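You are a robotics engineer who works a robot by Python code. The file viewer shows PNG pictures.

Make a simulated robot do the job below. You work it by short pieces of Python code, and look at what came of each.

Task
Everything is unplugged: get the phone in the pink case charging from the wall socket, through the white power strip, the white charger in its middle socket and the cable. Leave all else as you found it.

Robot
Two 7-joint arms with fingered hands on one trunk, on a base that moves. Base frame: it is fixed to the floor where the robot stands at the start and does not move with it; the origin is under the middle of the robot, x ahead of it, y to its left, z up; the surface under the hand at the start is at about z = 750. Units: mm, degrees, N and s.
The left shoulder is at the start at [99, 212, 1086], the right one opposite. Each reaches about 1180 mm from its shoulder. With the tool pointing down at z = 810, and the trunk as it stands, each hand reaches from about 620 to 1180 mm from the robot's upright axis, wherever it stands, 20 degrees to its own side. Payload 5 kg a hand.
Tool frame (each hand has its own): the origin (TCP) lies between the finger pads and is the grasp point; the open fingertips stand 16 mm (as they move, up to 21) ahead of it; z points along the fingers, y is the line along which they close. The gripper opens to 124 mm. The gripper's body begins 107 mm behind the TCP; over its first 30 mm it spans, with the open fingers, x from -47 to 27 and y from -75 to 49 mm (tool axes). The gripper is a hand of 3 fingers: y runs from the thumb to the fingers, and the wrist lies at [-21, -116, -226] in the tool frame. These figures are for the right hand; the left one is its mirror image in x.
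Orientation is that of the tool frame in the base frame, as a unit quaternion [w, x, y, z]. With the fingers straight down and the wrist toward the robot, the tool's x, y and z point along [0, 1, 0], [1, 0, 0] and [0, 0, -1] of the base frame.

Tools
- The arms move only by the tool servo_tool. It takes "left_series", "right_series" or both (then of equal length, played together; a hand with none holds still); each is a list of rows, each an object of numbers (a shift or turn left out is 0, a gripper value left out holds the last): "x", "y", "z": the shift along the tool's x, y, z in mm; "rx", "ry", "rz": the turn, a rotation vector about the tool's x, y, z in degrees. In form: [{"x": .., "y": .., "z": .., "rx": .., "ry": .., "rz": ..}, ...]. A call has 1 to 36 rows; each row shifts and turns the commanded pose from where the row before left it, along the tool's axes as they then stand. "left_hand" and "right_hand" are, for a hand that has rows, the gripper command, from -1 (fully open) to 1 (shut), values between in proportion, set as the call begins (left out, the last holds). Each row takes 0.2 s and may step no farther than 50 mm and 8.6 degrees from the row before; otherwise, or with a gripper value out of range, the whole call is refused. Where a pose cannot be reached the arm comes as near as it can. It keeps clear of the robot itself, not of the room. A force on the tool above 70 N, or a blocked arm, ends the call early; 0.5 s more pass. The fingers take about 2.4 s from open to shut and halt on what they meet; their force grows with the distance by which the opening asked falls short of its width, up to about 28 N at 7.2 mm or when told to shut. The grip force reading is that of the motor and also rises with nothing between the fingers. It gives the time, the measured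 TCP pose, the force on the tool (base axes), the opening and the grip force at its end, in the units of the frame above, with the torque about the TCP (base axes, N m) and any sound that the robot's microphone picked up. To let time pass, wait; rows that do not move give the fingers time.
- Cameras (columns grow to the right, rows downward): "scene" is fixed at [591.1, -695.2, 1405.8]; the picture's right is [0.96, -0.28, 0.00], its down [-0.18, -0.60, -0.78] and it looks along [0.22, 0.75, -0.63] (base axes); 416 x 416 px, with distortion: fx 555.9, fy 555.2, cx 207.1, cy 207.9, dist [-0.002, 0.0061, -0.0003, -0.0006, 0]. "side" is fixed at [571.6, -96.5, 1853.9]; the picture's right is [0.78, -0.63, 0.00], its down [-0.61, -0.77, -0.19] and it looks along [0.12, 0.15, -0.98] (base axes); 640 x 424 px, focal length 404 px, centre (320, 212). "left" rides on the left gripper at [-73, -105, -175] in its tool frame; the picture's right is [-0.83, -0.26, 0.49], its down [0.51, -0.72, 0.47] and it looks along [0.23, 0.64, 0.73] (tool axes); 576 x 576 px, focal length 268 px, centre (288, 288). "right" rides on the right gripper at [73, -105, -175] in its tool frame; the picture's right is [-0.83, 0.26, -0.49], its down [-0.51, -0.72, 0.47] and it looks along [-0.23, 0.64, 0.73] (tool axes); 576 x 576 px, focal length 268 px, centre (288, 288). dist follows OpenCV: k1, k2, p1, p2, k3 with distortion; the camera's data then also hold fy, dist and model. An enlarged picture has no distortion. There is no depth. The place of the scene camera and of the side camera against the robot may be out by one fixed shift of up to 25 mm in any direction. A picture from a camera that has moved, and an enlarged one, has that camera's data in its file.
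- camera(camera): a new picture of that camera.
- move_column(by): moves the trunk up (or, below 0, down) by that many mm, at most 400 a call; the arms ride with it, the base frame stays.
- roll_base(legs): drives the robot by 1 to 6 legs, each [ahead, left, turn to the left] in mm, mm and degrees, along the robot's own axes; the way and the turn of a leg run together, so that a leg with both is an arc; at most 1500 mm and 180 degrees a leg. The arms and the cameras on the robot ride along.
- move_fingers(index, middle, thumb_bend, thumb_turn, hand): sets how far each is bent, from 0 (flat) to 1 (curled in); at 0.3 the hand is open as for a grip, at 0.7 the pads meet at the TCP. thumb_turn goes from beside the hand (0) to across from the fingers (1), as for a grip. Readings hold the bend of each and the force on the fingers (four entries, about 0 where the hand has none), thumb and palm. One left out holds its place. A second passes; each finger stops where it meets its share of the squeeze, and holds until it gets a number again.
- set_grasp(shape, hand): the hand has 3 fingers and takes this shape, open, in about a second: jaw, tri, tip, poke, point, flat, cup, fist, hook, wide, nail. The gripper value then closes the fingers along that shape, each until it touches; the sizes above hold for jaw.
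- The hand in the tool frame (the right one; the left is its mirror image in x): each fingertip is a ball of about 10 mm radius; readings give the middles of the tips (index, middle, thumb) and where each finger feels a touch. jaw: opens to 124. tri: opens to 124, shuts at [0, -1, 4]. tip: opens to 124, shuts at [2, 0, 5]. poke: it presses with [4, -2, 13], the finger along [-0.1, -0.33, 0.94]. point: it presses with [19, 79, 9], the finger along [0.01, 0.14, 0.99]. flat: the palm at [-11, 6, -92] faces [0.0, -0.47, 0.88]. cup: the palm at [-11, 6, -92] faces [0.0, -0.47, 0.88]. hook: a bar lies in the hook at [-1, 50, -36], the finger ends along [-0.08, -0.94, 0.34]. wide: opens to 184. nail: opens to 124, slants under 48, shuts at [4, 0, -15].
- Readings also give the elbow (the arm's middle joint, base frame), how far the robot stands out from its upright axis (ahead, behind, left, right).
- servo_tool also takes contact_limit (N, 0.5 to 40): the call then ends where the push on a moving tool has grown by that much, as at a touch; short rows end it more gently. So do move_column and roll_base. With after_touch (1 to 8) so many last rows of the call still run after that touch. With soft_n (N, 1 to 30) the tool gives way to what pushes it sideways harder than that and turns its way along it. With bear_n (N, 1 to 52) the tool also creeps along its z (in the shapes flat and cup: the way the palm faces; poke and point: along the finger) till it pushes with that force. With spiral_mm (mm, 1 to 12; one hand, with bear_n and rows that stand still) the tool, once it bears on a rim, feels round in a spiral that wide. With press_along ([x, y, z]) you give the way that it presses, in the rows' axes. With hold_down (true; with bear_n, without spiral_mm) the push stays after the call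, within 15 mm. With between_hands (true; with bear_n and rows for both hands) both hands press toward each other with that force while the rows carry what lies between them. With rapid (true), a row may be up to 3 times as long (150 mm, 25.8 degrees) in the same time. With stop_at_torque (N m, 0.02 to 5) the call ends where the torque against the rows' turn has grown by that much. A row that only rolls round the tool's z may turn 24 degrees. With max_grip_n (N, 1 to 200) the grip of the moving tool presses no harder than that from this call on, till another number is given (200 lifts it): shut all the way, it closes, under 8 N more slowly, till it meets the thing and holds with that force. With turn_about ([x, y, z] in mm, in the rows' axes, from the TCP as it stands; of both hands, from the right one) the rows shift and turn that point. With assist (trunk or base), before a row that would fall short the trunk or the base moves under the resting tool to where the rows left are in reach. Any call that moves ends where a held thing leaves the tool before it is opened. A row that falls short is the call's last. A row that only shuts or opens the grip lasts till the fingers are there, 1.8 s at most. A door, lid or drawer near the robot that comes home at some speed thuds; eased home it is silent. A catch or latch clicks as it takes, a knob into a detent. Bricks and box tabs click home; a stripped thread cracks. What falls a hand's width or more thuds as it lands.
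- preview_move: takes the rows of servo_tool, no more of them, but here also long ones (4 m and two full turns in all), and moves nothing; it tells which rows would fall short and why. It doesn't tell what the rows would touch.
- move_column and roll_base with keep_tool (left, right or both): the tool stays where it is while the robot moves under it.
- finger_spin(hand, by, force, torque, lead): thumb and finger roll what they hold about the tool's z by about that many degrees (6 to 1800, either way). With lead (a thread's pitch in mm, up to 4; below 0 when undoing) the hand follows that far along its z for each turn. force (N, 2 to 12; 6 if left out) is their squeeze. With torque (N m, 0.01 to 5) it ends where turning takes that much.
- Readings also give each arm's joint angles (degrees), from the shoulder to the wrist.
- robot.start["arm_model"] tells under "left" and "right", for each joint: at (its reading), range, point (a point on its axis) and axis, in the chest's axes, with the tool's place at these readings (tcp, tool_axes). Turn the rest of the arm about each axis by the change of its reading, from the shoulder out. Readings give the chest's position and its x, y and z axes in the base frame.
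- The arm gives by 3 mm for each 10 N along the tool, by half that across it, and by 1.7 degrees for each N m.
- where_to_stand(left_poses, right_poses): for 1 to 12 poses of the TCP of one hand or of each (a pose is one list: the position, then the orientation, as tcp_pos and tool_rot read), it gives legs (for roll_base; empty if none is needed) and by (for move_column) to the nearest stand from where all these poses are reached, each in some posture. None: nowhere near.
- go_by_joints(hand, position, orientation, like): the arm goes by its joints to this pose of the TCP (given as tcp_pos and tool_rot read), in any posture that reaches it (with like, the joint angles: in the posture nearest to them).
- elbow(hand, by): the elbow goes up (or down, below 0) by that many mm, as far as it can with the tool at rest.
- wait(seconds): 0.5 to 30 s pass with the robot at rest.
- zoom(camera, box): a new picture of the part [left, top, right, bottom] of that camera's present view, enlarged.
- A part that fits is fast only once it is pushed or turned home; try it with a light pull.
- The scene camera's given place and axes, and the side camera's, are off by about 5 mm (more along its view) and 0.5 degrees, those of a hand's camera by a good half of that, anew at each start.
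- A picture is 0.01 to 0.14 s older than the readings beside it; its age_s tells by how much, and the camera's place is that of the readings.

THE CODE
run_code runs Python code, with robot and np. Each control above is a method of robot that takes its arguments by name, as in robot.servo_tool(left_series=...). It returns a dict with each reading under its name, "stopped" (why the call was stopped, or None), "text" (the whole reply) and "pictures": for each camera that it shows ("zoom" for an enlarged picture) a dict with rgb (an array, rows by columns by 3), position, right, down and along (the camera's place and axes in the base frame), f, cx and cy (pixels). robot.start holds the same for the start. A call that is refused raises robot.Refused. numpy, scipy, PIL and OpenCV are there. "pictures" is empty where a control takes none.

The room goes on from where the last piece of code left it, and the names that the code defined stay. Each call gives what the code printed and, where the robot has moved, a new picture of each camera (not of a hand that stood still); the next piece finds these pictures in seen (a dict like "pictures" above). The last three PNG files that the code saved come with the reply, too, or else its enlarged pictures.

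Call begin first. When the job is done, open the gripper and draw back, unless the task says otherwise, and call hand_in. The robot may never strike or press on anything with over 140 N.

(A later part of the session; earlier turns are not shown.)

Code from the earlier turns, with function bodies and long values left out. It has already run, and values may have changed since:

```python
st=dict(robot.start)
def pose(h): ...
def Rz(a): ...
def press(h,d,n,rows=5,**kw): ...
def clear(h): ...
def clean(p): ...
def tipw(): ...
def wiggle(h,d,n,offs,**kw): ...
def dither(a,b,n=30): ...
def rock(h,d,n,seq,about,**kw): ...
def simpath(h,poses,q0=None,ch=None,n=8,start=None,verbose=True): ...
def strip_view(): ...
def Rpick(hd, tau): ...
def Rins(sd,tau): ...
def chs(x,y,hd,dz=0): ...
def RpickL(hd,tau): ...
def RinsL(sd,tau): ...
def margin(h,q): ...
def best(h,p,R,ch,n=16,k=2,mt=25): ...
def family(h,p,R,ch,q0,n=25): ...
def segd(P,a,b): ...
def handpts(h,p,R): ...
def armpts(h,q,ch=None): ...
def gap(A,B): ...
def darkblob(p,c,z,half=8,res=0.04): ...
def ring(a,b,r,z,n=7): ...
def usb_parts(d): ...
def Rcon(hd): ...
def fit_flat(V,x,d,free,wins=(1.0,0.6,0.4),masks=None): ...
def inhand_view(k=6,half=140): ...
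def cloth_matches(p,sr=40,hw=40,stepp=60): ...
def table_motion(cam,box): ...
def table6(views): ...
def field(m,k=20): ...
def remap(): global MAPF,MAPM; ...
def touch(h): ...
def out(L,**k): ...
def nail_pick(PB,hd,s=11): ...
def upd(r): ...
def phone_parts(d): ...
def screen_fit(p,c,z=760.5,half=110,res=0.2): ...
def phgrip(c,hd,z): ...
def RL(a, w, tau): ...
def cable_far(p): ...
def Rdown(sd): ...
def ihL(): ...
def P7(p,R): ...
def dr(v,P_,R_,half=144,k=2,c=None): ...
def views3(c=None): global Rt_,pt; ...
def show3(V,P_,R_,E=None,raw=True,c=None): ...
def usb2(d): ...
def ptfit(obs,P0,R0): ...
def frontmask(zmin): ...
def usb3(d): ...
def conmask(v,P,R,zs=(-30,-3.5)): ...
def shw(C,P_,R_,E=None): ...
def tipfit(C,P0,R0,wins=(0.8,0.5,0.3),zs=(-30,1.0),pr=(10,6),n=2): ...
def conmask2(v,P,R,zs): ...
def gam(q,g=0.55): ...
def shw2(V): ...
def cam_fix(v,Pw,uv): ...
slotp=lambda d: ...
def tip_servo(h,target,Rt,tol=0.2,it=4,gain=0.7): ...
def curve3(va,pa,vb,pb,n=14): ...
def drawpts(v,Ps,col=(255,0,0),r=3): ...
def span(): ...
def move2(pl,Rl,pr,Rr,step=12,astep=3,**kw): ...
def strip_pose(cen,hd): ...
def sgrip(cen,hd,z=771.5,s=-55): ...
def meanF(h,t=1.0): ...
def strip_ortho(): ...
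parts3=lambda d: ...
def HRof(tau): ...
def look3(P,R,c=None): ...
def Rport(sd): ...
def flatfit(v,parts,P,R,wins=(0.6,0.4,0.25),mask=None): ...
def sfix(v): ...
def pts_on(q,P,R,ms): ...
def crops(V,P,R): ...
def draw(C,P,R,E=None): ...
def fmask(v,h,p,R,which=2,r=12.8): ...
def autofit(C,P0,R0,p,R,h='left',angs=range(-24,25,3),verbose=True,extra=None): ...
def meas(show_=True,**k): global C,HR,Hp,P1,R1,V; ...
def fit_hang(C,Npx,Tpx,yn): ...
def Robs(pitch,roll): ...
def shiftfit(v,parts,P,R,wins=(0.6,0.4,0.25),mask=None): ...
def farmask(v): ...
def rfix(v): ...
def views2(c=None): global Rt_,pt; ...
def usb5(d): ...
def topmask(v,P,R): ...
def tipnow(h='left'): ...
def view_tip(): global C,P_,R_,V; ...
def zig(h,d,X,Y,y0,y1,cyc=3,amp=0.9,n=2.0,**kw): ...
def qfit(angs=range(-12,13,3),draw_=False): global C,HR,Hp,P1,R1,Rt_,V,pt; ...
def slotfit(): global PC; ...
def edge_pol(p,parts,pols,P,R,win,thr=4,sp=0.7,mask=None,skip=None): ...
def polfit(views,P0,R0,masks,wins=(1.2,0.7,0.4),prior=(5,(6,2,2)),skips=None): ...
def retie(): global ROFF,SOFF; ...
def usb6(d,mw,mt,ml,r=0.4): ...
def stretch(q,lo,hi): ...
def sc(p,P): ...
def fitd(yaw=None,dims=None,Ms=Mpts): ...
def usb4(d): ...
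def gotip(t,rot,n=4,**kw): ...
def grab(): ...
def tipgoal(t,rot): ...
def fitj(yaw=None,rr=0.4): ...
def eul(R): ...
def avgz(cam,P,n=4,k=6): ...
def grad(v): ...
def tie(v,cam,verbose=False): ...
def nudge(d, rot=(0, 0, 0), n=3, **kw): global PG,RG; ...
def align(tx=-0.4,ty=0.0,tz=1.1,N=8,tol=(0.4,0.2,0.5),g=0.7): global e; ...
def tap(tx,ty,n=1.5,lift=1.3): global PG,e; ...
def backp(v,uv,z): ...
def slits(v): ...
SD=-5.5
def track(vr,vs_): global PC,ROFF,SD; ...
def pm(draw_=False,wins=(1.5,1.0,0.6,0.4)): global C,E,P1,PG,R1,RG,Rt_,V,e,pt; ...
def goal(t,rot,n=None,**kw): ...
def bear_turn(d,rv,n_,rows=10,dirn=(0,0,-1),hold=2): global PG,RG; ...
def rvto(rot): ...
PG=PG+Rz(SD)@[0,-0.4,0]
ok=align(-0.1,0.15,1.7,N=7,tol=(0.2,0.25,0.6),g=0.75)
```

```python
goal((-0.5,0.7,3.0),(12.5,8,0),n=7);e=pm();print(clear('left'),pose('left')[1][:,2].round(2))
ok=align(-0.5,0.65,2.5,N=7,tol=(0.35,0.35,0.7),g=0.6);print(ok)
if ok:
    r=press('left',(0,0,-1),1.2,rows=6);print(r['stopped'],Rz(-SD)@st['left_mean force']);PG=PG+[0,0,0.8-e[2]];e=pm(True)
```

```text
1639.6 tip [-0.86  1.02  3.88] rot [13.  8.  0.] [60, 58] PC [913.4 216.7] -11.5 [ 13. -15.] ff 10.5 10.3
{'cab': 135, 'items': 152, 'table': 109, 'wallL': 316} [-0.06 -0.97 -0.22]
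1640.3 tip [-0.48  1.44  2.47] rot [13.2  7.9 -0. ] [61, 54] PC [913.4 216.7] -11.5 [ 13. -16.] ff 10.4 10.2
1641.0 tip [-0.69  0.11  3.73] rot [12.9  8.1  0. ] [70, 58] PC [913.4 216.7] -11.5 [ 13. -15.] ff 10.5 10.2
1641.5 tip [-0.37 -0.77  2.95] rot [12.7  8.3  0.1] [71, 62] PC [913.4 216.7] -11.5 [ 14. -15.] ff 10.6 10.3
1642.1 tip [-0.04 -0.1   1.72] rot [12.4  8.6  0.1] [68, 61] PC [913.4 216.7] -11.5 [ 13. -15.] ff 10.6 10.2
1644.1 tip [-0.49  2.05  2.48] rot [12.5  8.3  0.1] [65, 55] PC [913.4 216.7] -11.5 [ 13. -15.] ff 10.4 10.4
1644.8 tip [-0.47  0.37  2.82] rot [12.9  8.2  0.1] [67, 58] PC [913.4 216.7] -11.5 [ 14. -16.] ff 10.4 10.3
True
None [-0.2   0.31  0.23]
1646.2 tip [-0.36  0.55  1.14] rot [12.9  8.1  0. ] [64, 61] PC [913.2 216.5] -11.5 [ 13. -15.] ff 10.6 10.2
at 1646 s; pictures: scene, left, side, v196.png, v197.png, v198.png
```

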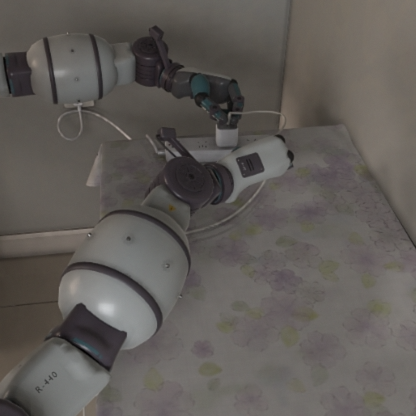

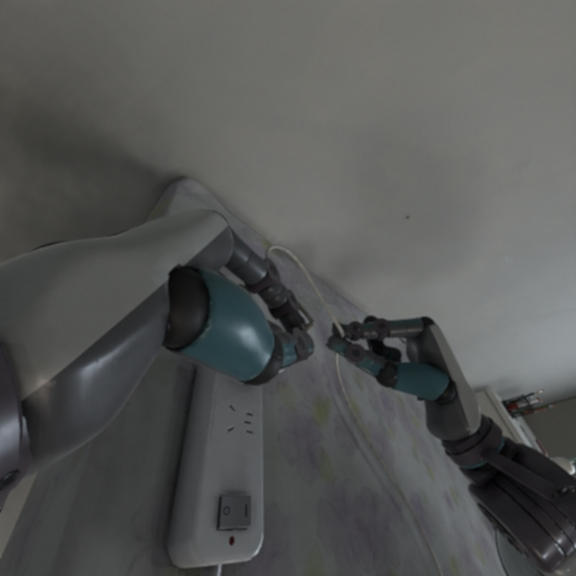

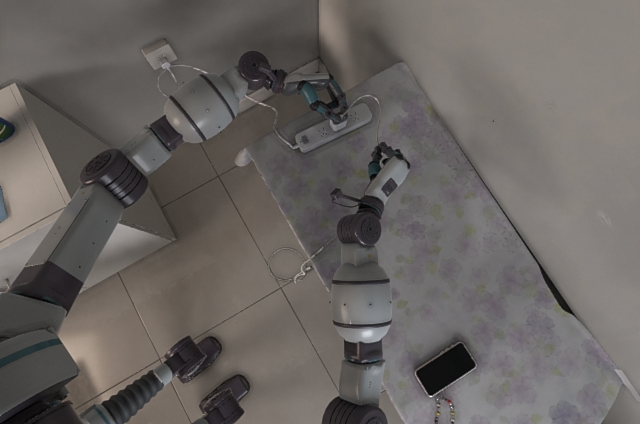

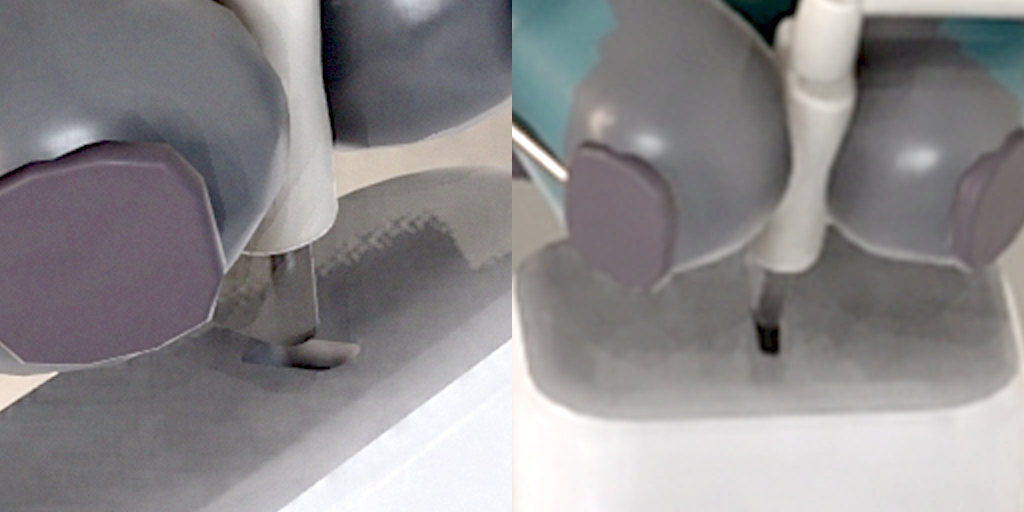

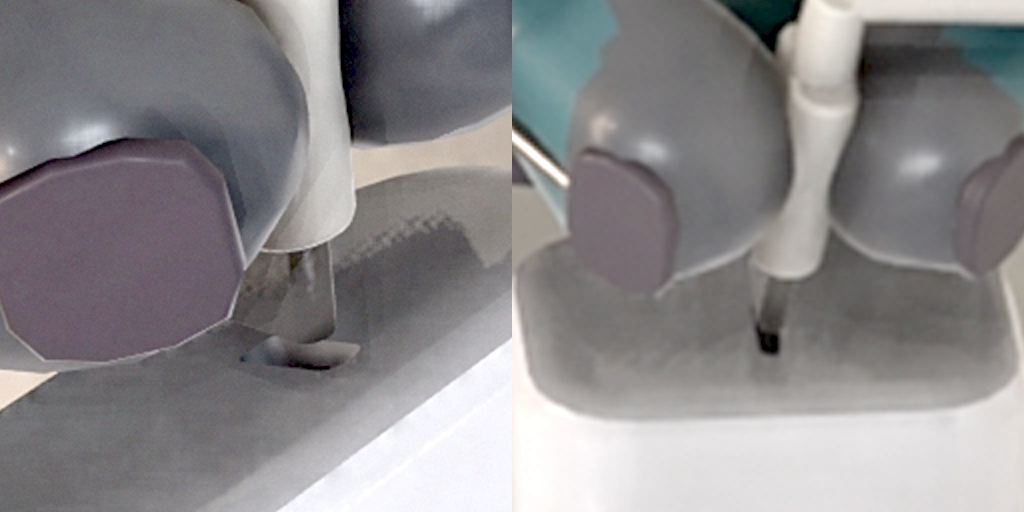

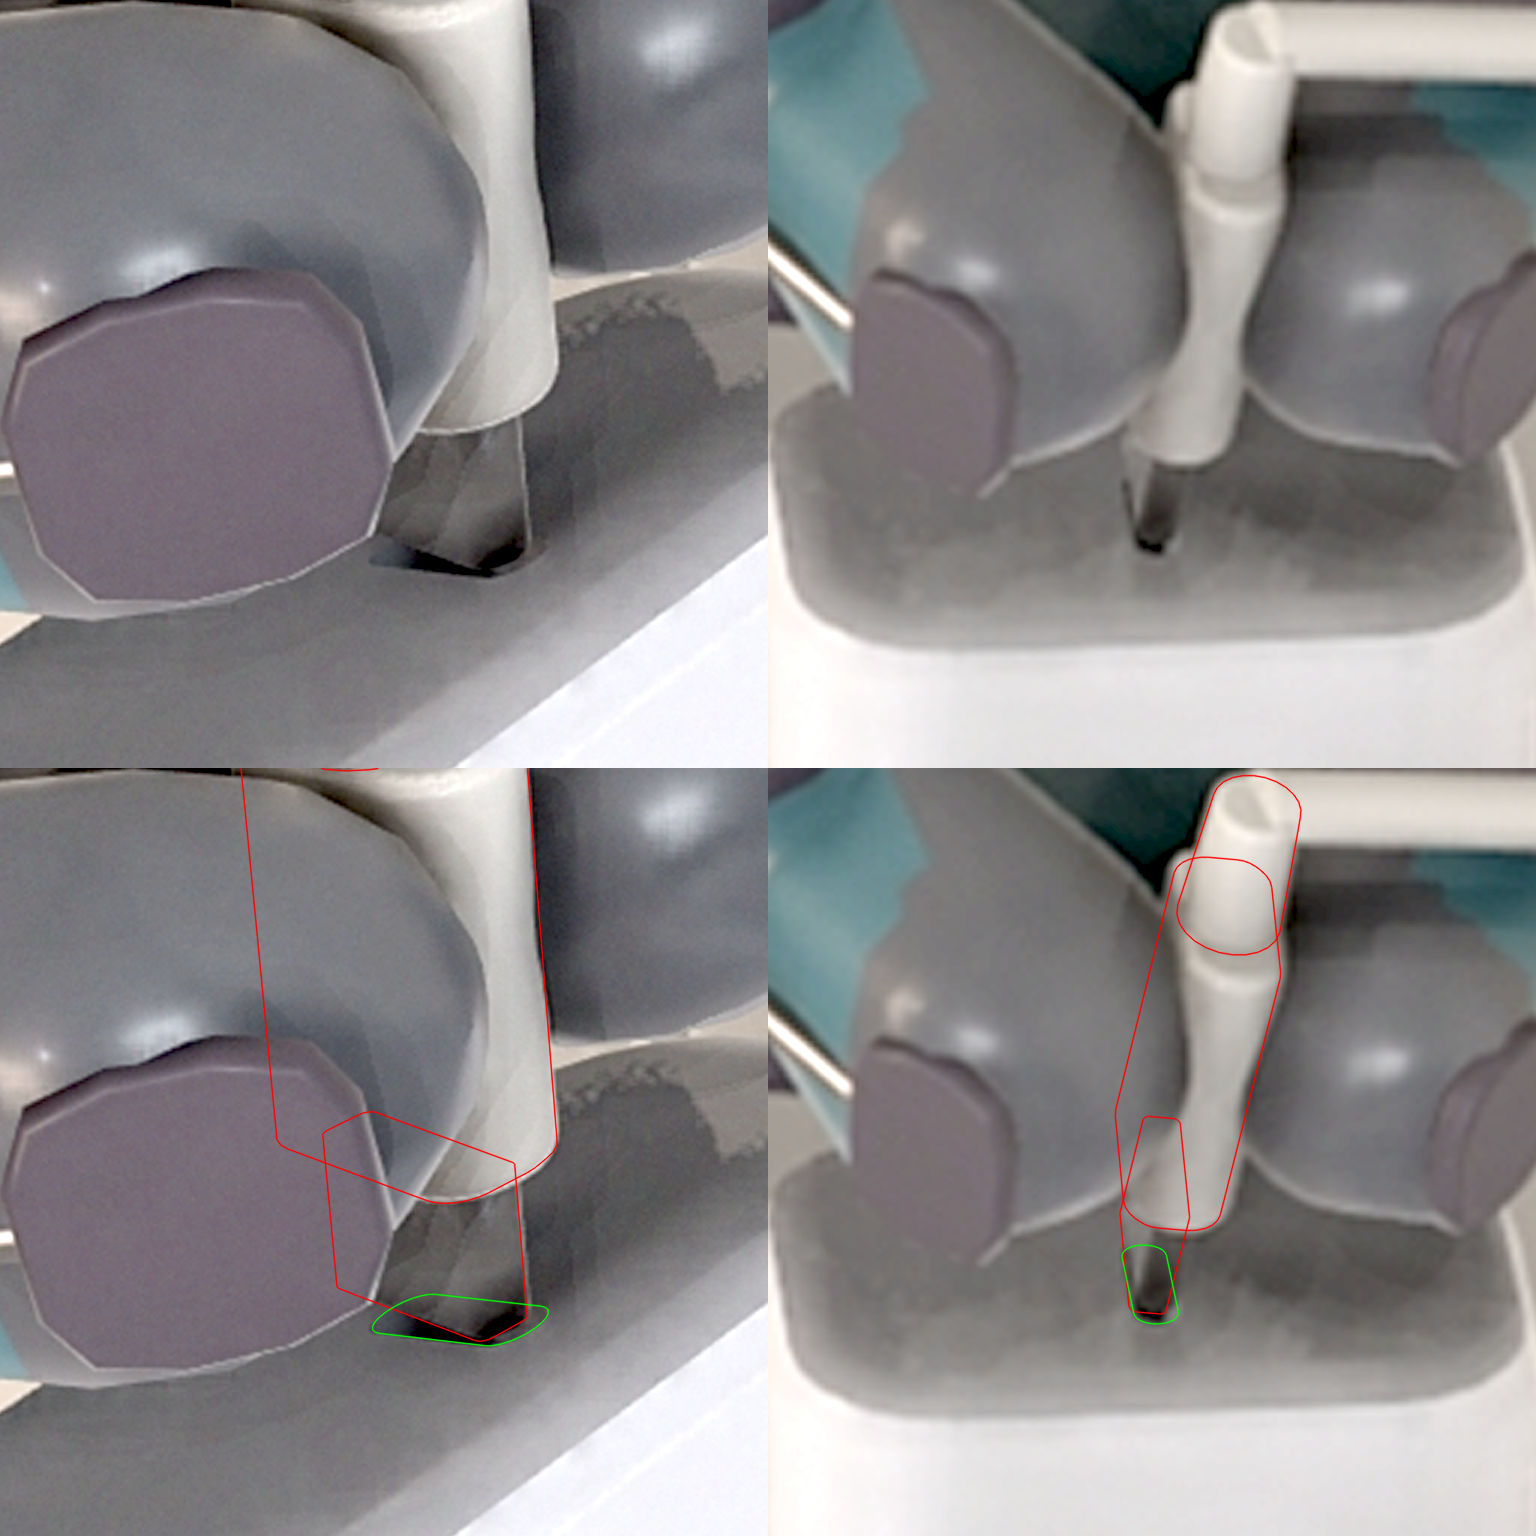

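```python
bear_turn((0.1,0,0),(0,0,0),1.5,rows=2,dirn=(0,-0.2,-0.98),hold=4);PG=PG+[0,0,-0.5];e=pm(True)
```

```text
F [0.2  0.14 1.22] None
1647.6 tip [-0.24  0.79  0.64] rot [13.9  8.1  0.1] [63, 58] PC [913.2 216.7] -11.5 [ 13. -15.] ff 10.6 10.1
at 1648 s; pictures: scene, side, v199.png
```

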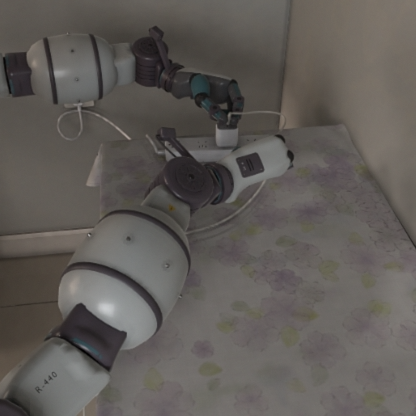

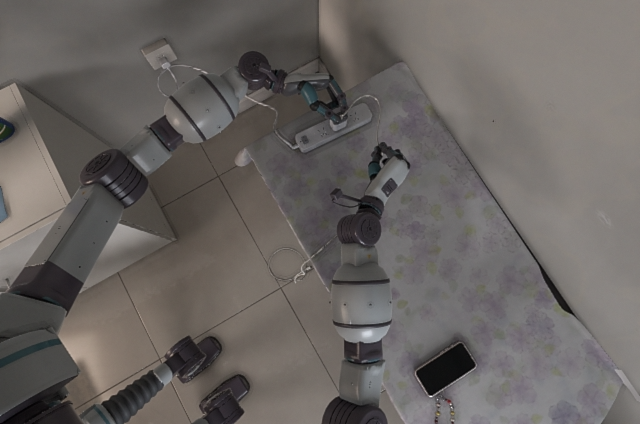

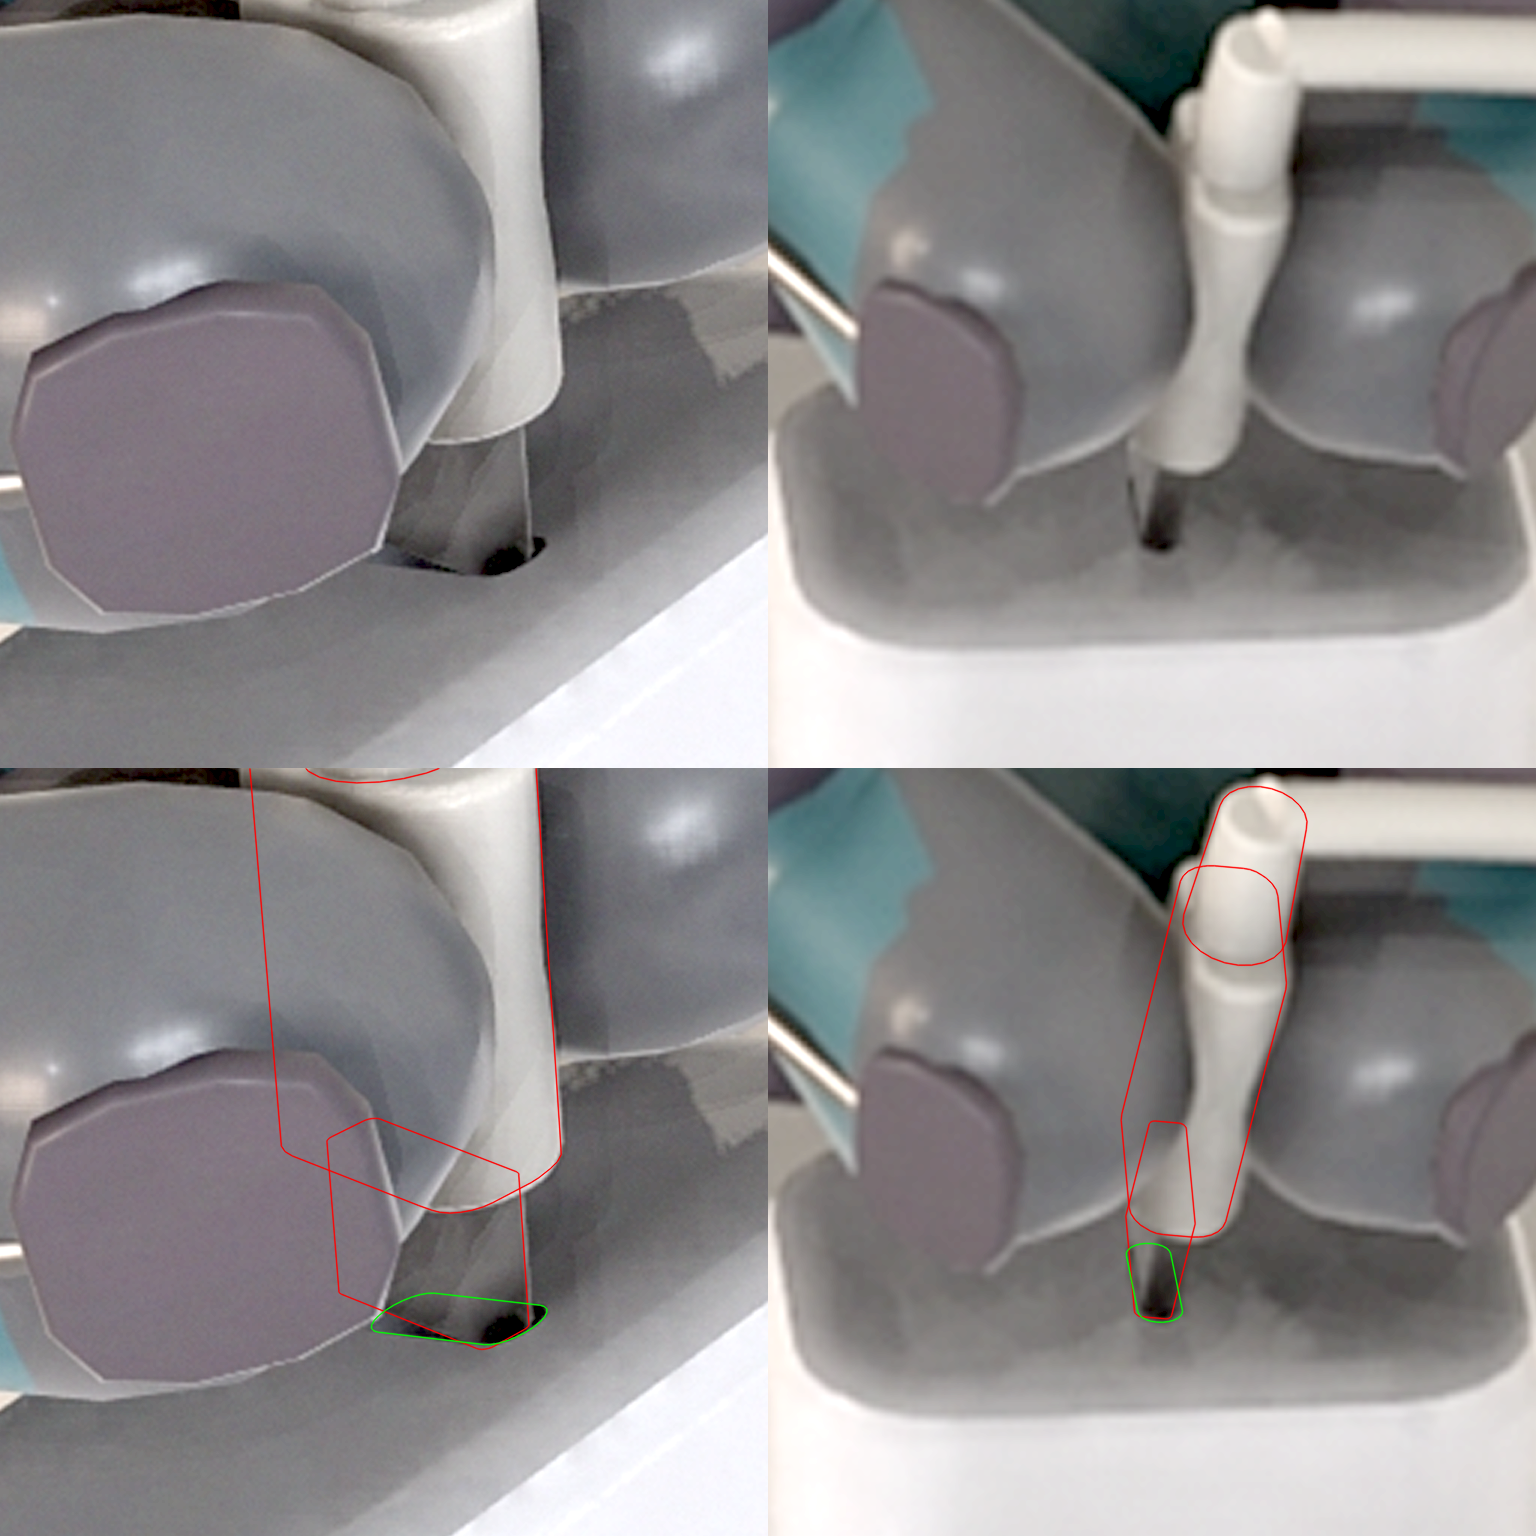

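```python
bear_turn((0.0,-0.2,0),rvto((12,0,0)),2.2,rows=6,dirn=(0,-0.5,-0.87),hold=3);PG=PG+[0,0,-0.5];e=pm(True)
```

```text
F [0.49 0.47 1.98] None
  tie [ 2.  -0.2] 0.67
1649.6 tip [-0.19  1.02  0.07] rot [13.9 -0.4  0.1] [61, 53] PC [913.  216.9] -11.7 [ 15. -15.] ff 11.0 9.9
at 1650 s; pictures: scene, left, side, v200.png
```

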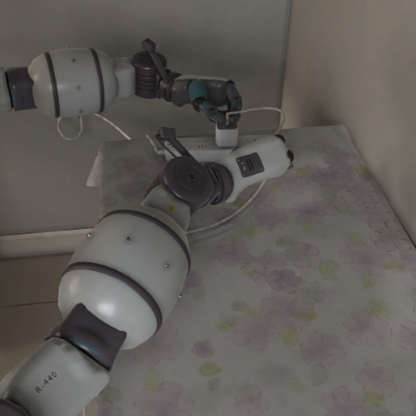

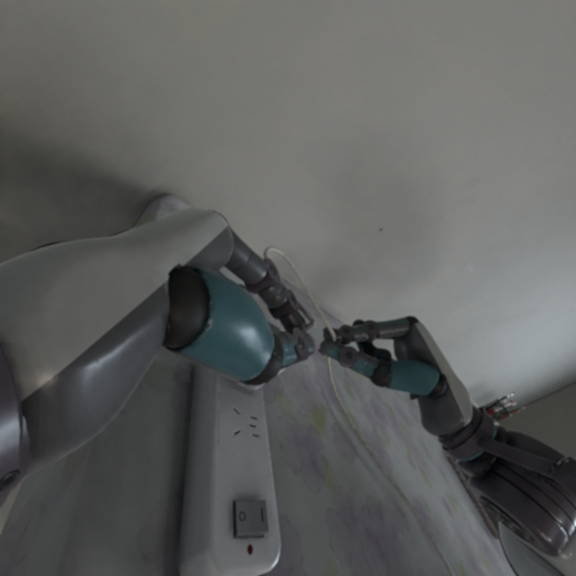

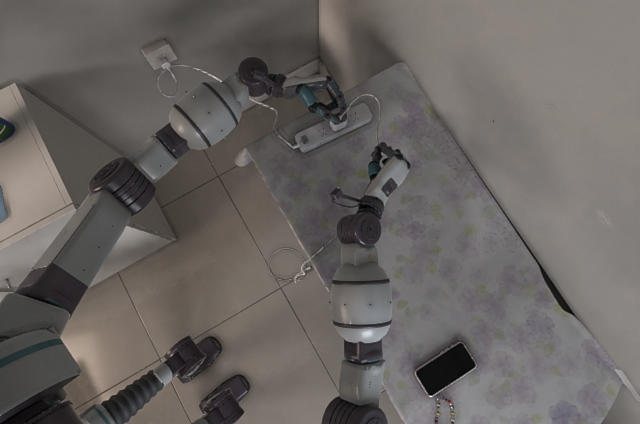

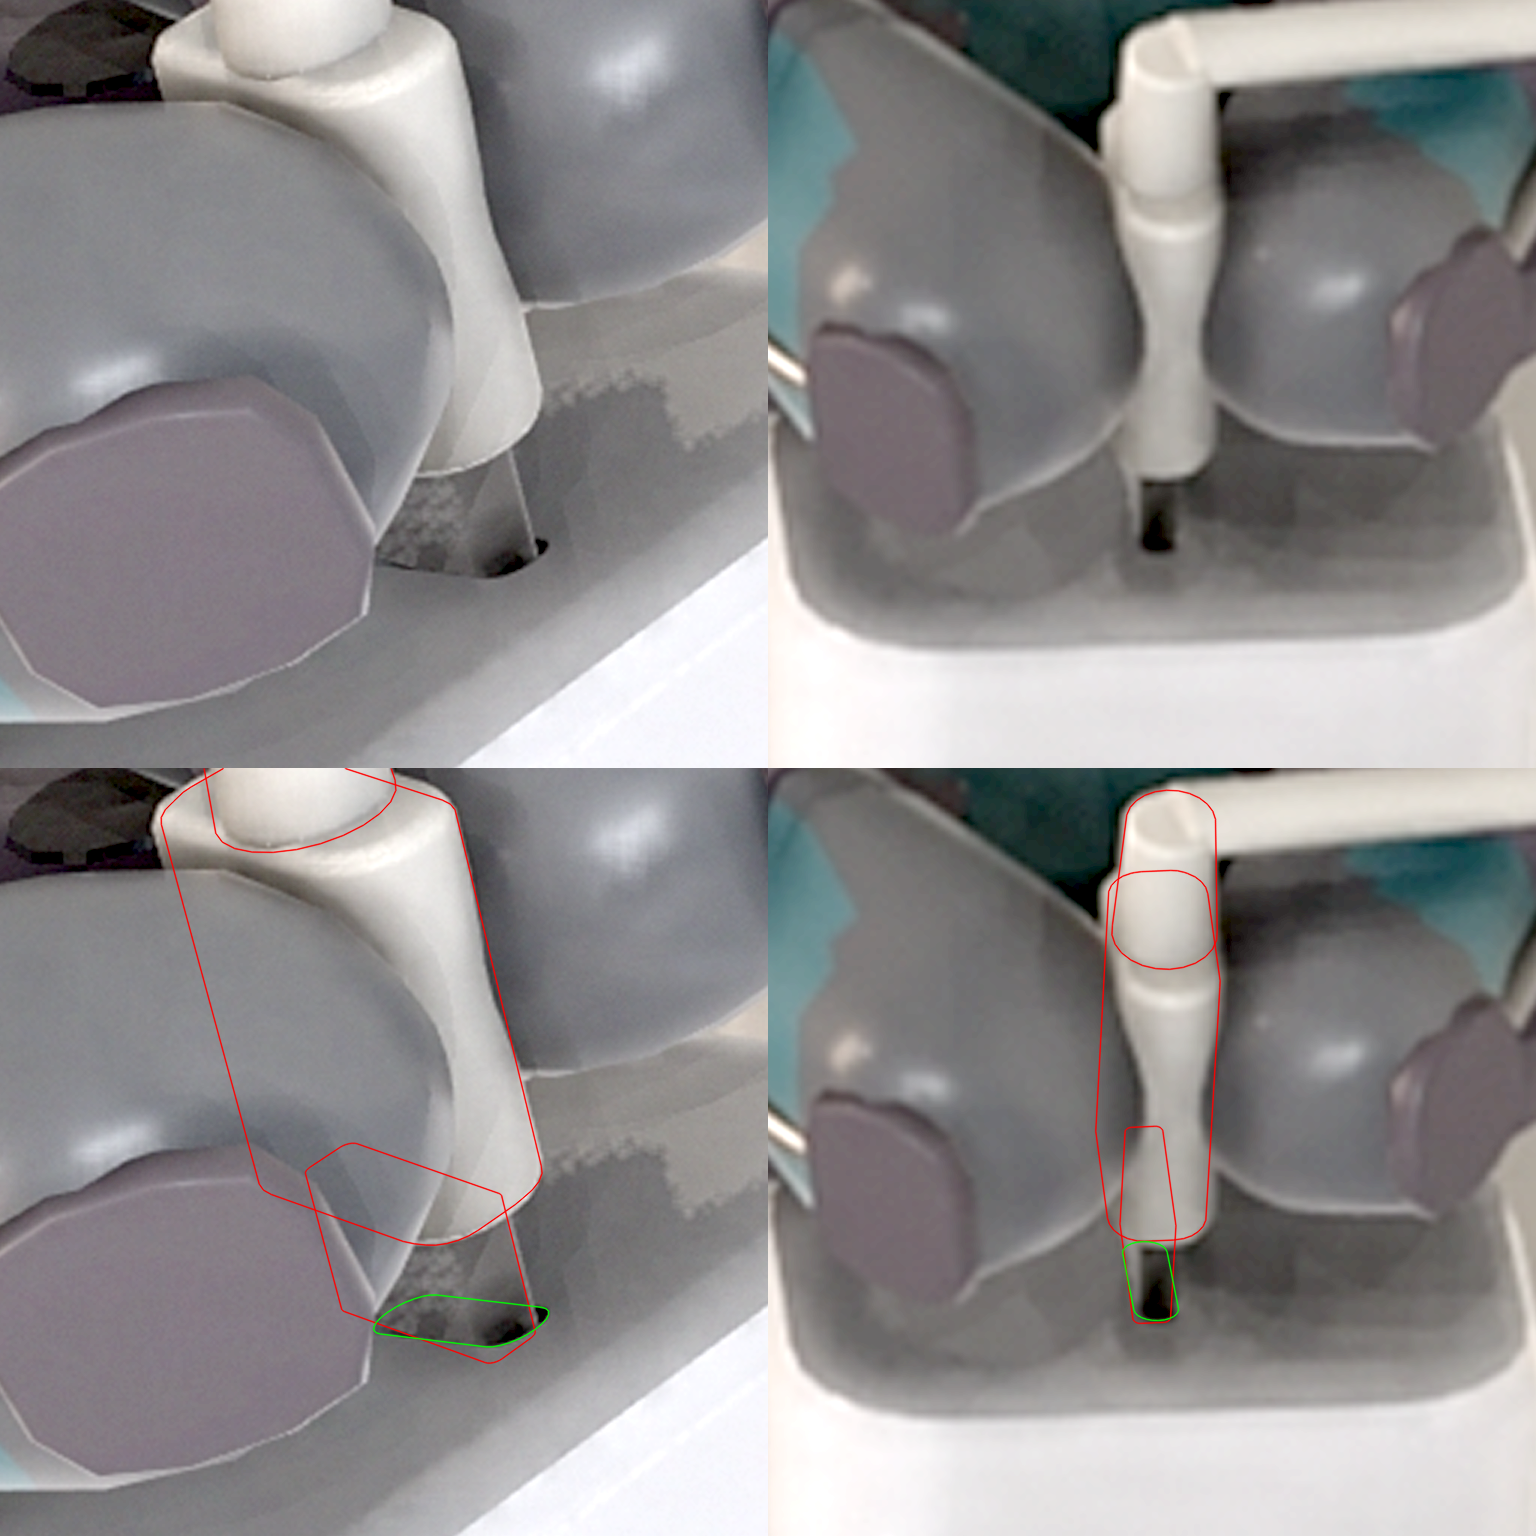

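```python
bear_turn((0.15,-0.6,-0.3),rvto((6,0,0)),1.8,rows=6,hold=2);PG=PG+Rz(SD)@[-0.15,0.6,-0.2];e=pm(True)
```

```text
F [-0.3   0.7   0.91] None
  tie [-0.8  1.2] 0.62
1651.4 tip [ 0.08  1.49 -0.12] rot [6.1 0.  0.2] [65, 59] PC [912.8 216.4] -11.9 [ 14. -14.] ff 11.0 10.2
at 1651 s; pictures: scene, left, side, v201.png
```

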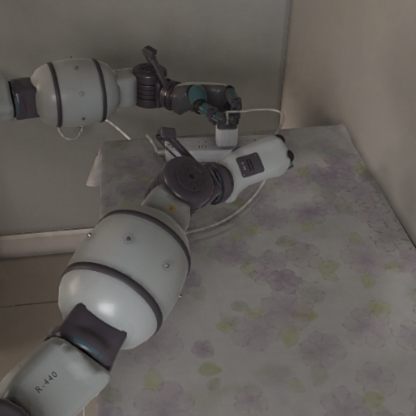

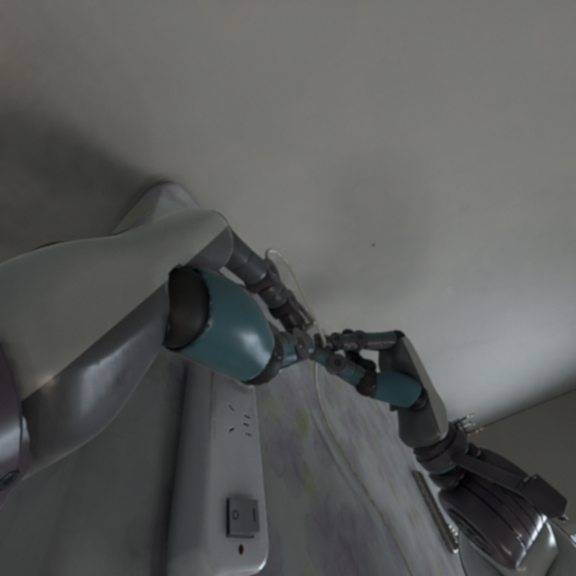

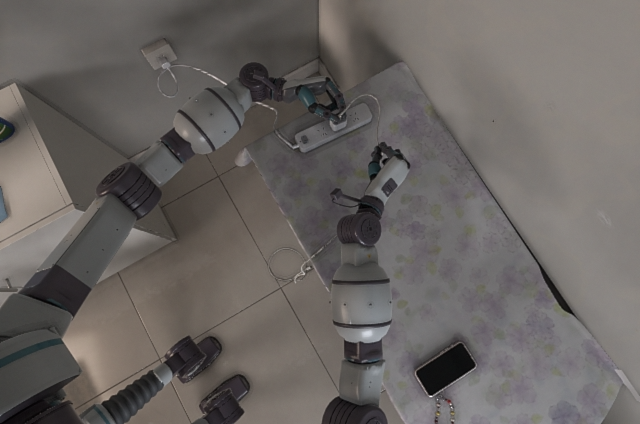

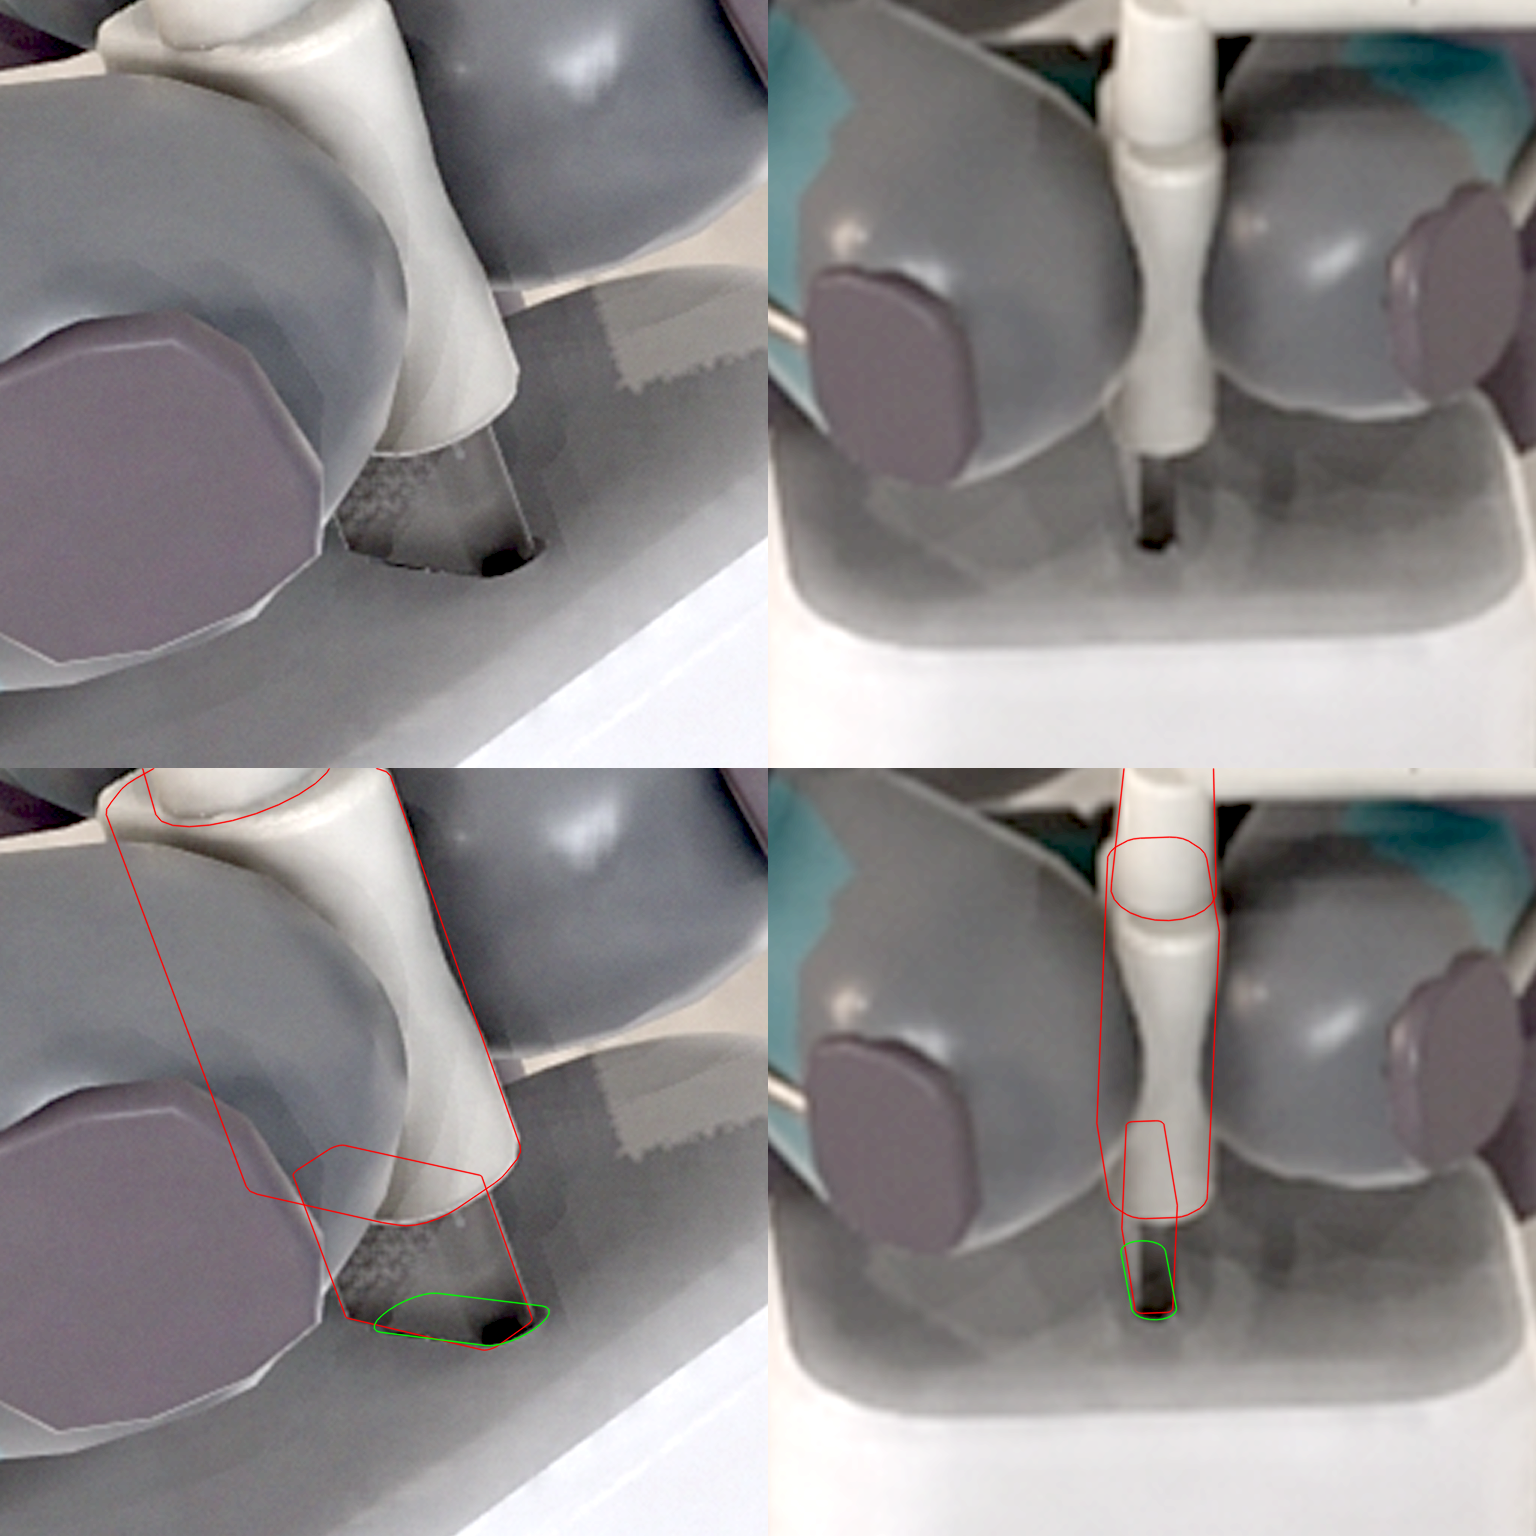

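```python
nudge((0.1,0.3,3.6),n=4);PG=PG-Rz(SD)@[0.1,0.3,0.4];e=pm(wins=(2,1.2,0.7,0.4))
goal((-0.6,0,3.0),(11,8,0),n=8);e=pm(wins=(2,1.2,0.7,0.4))
rng=np.random.default_rng(1)
def seek(t,tol,N=10):
    global e
    c=np.zeros(3);B=[e.copy()];t=np.array(t,float)
    for i in range(N):
        if (abs(e-t)<tol).all(): return True
        d=t-(c+np.mean(B[-4:],0))+rng.normal(0,[0.1,0.1,0.15]);nudge(d,n=2);c+=d;e=pm();B.append(e-c)
    return (abs(e-t)<tol).all()
ok=seek((-0.6,-0.05,2.5),(0.35,0.25,0.9),N=10);print(ok)
```

```text
tie [-2.5 -2. ] 0.67
1652.4 tip [-0.26 -0.82  2.34] rot [3.9 0.6 0.6] [75, 60] PC [912.8 216.7] -12.3 [ 12. -16.] ff 10.4 10.4
1654.3 tip [-0.67  0.97  4.1 ] rot [10.8  8.   0. ] [60, 56] PC [912.8 216.8] -12.3 [ 13. -15.] ff 10.5 10.3
1654.9 tip [-0.67  0.51  2.98] rot [11.1  7.6 -0.1] [64, 58] PC [912.8 216.8] -12.3 [ 13. -15.] ff 10.6 10.2
1655.6 tip [-0.56 -0.35  1.95] rot [11.8  7.2 -0.2] [63, 59] PC [912.8 216.8] -12.3 [ 13. -15.] ff 10.4 10.3
1656.4 tip [-0.63  0.01  2.89] rot [12.   7.2 -0.2] [61, 58] PC [912.8 216.8] -12.3 [ 14. -16.] ff 10.7 10.3
True
at 1657 s; pictures: scene, left, side, v204.png, v205.png, v206.png
```

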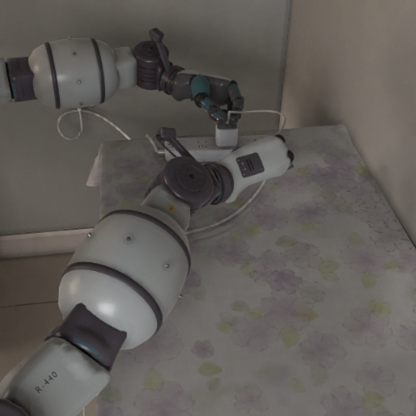

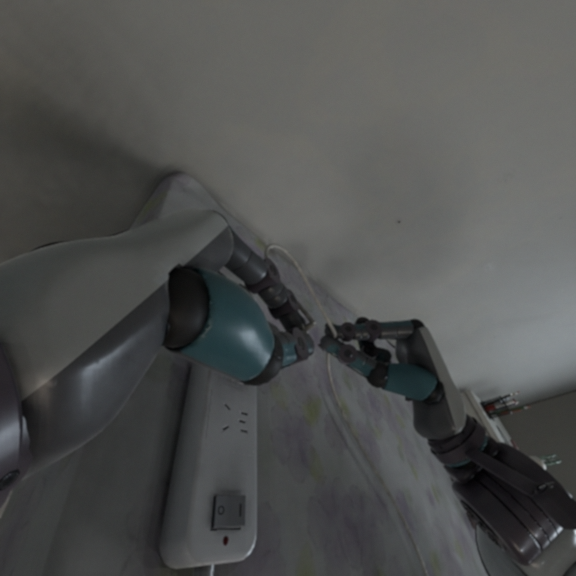

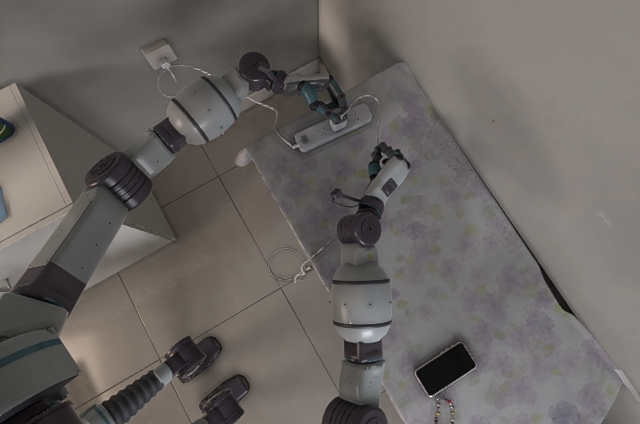

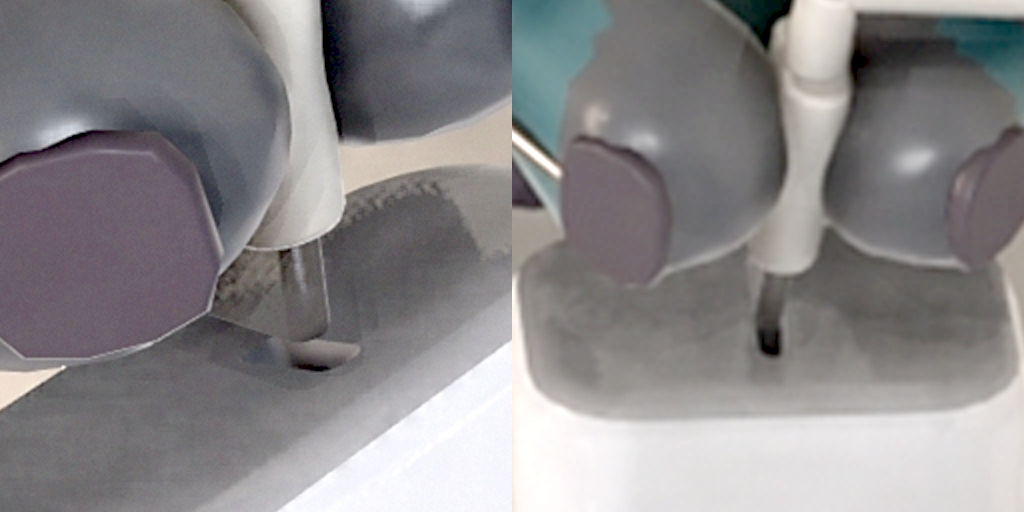

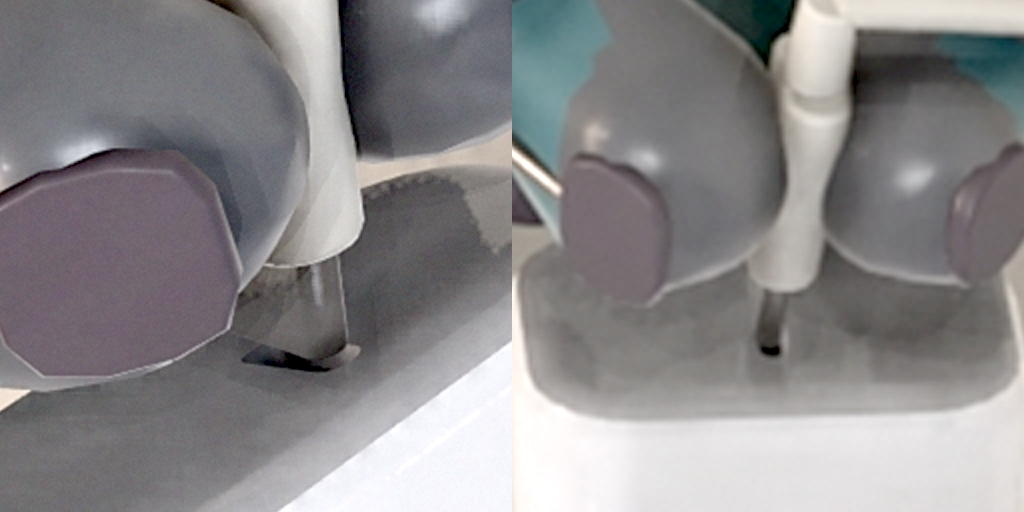

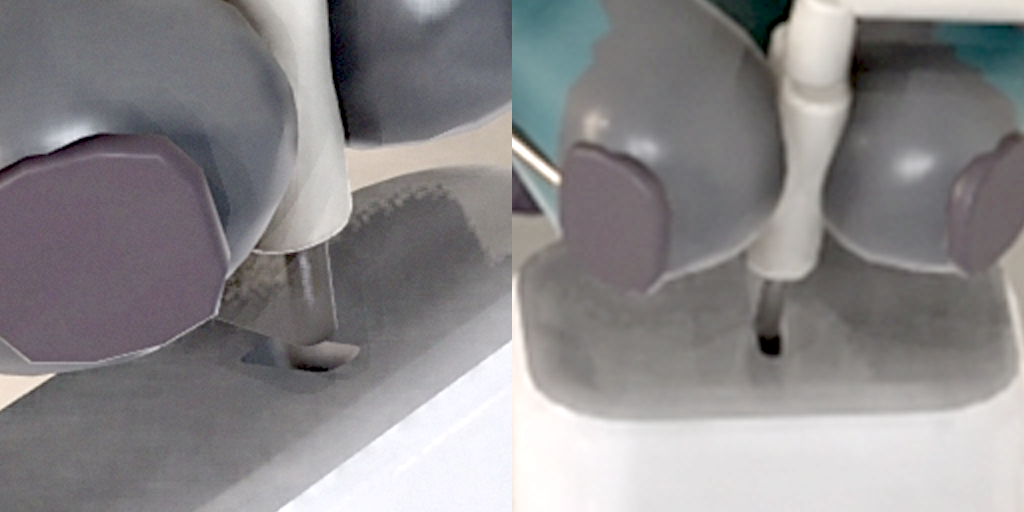

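```python
r=press('left',(0,0,-1),1.2,rows=8);print(r['stopped'],Rz(-SD)@st['left_mean force']);PG=PG+[0.1,0,1.0-e[2]];e=pm(True)
```

```text
None [-0.02 -0.09  0.18]
1658.3 tip [-0.1  -0.11  0.8 ] rot [11.3  7.2 -0. ] [70, 61] PC [912.3 216.5] -12.4 [ 13. -14.] ff 11.0 10.2
at 1658 s; pictures: scene, side, v207.png
```

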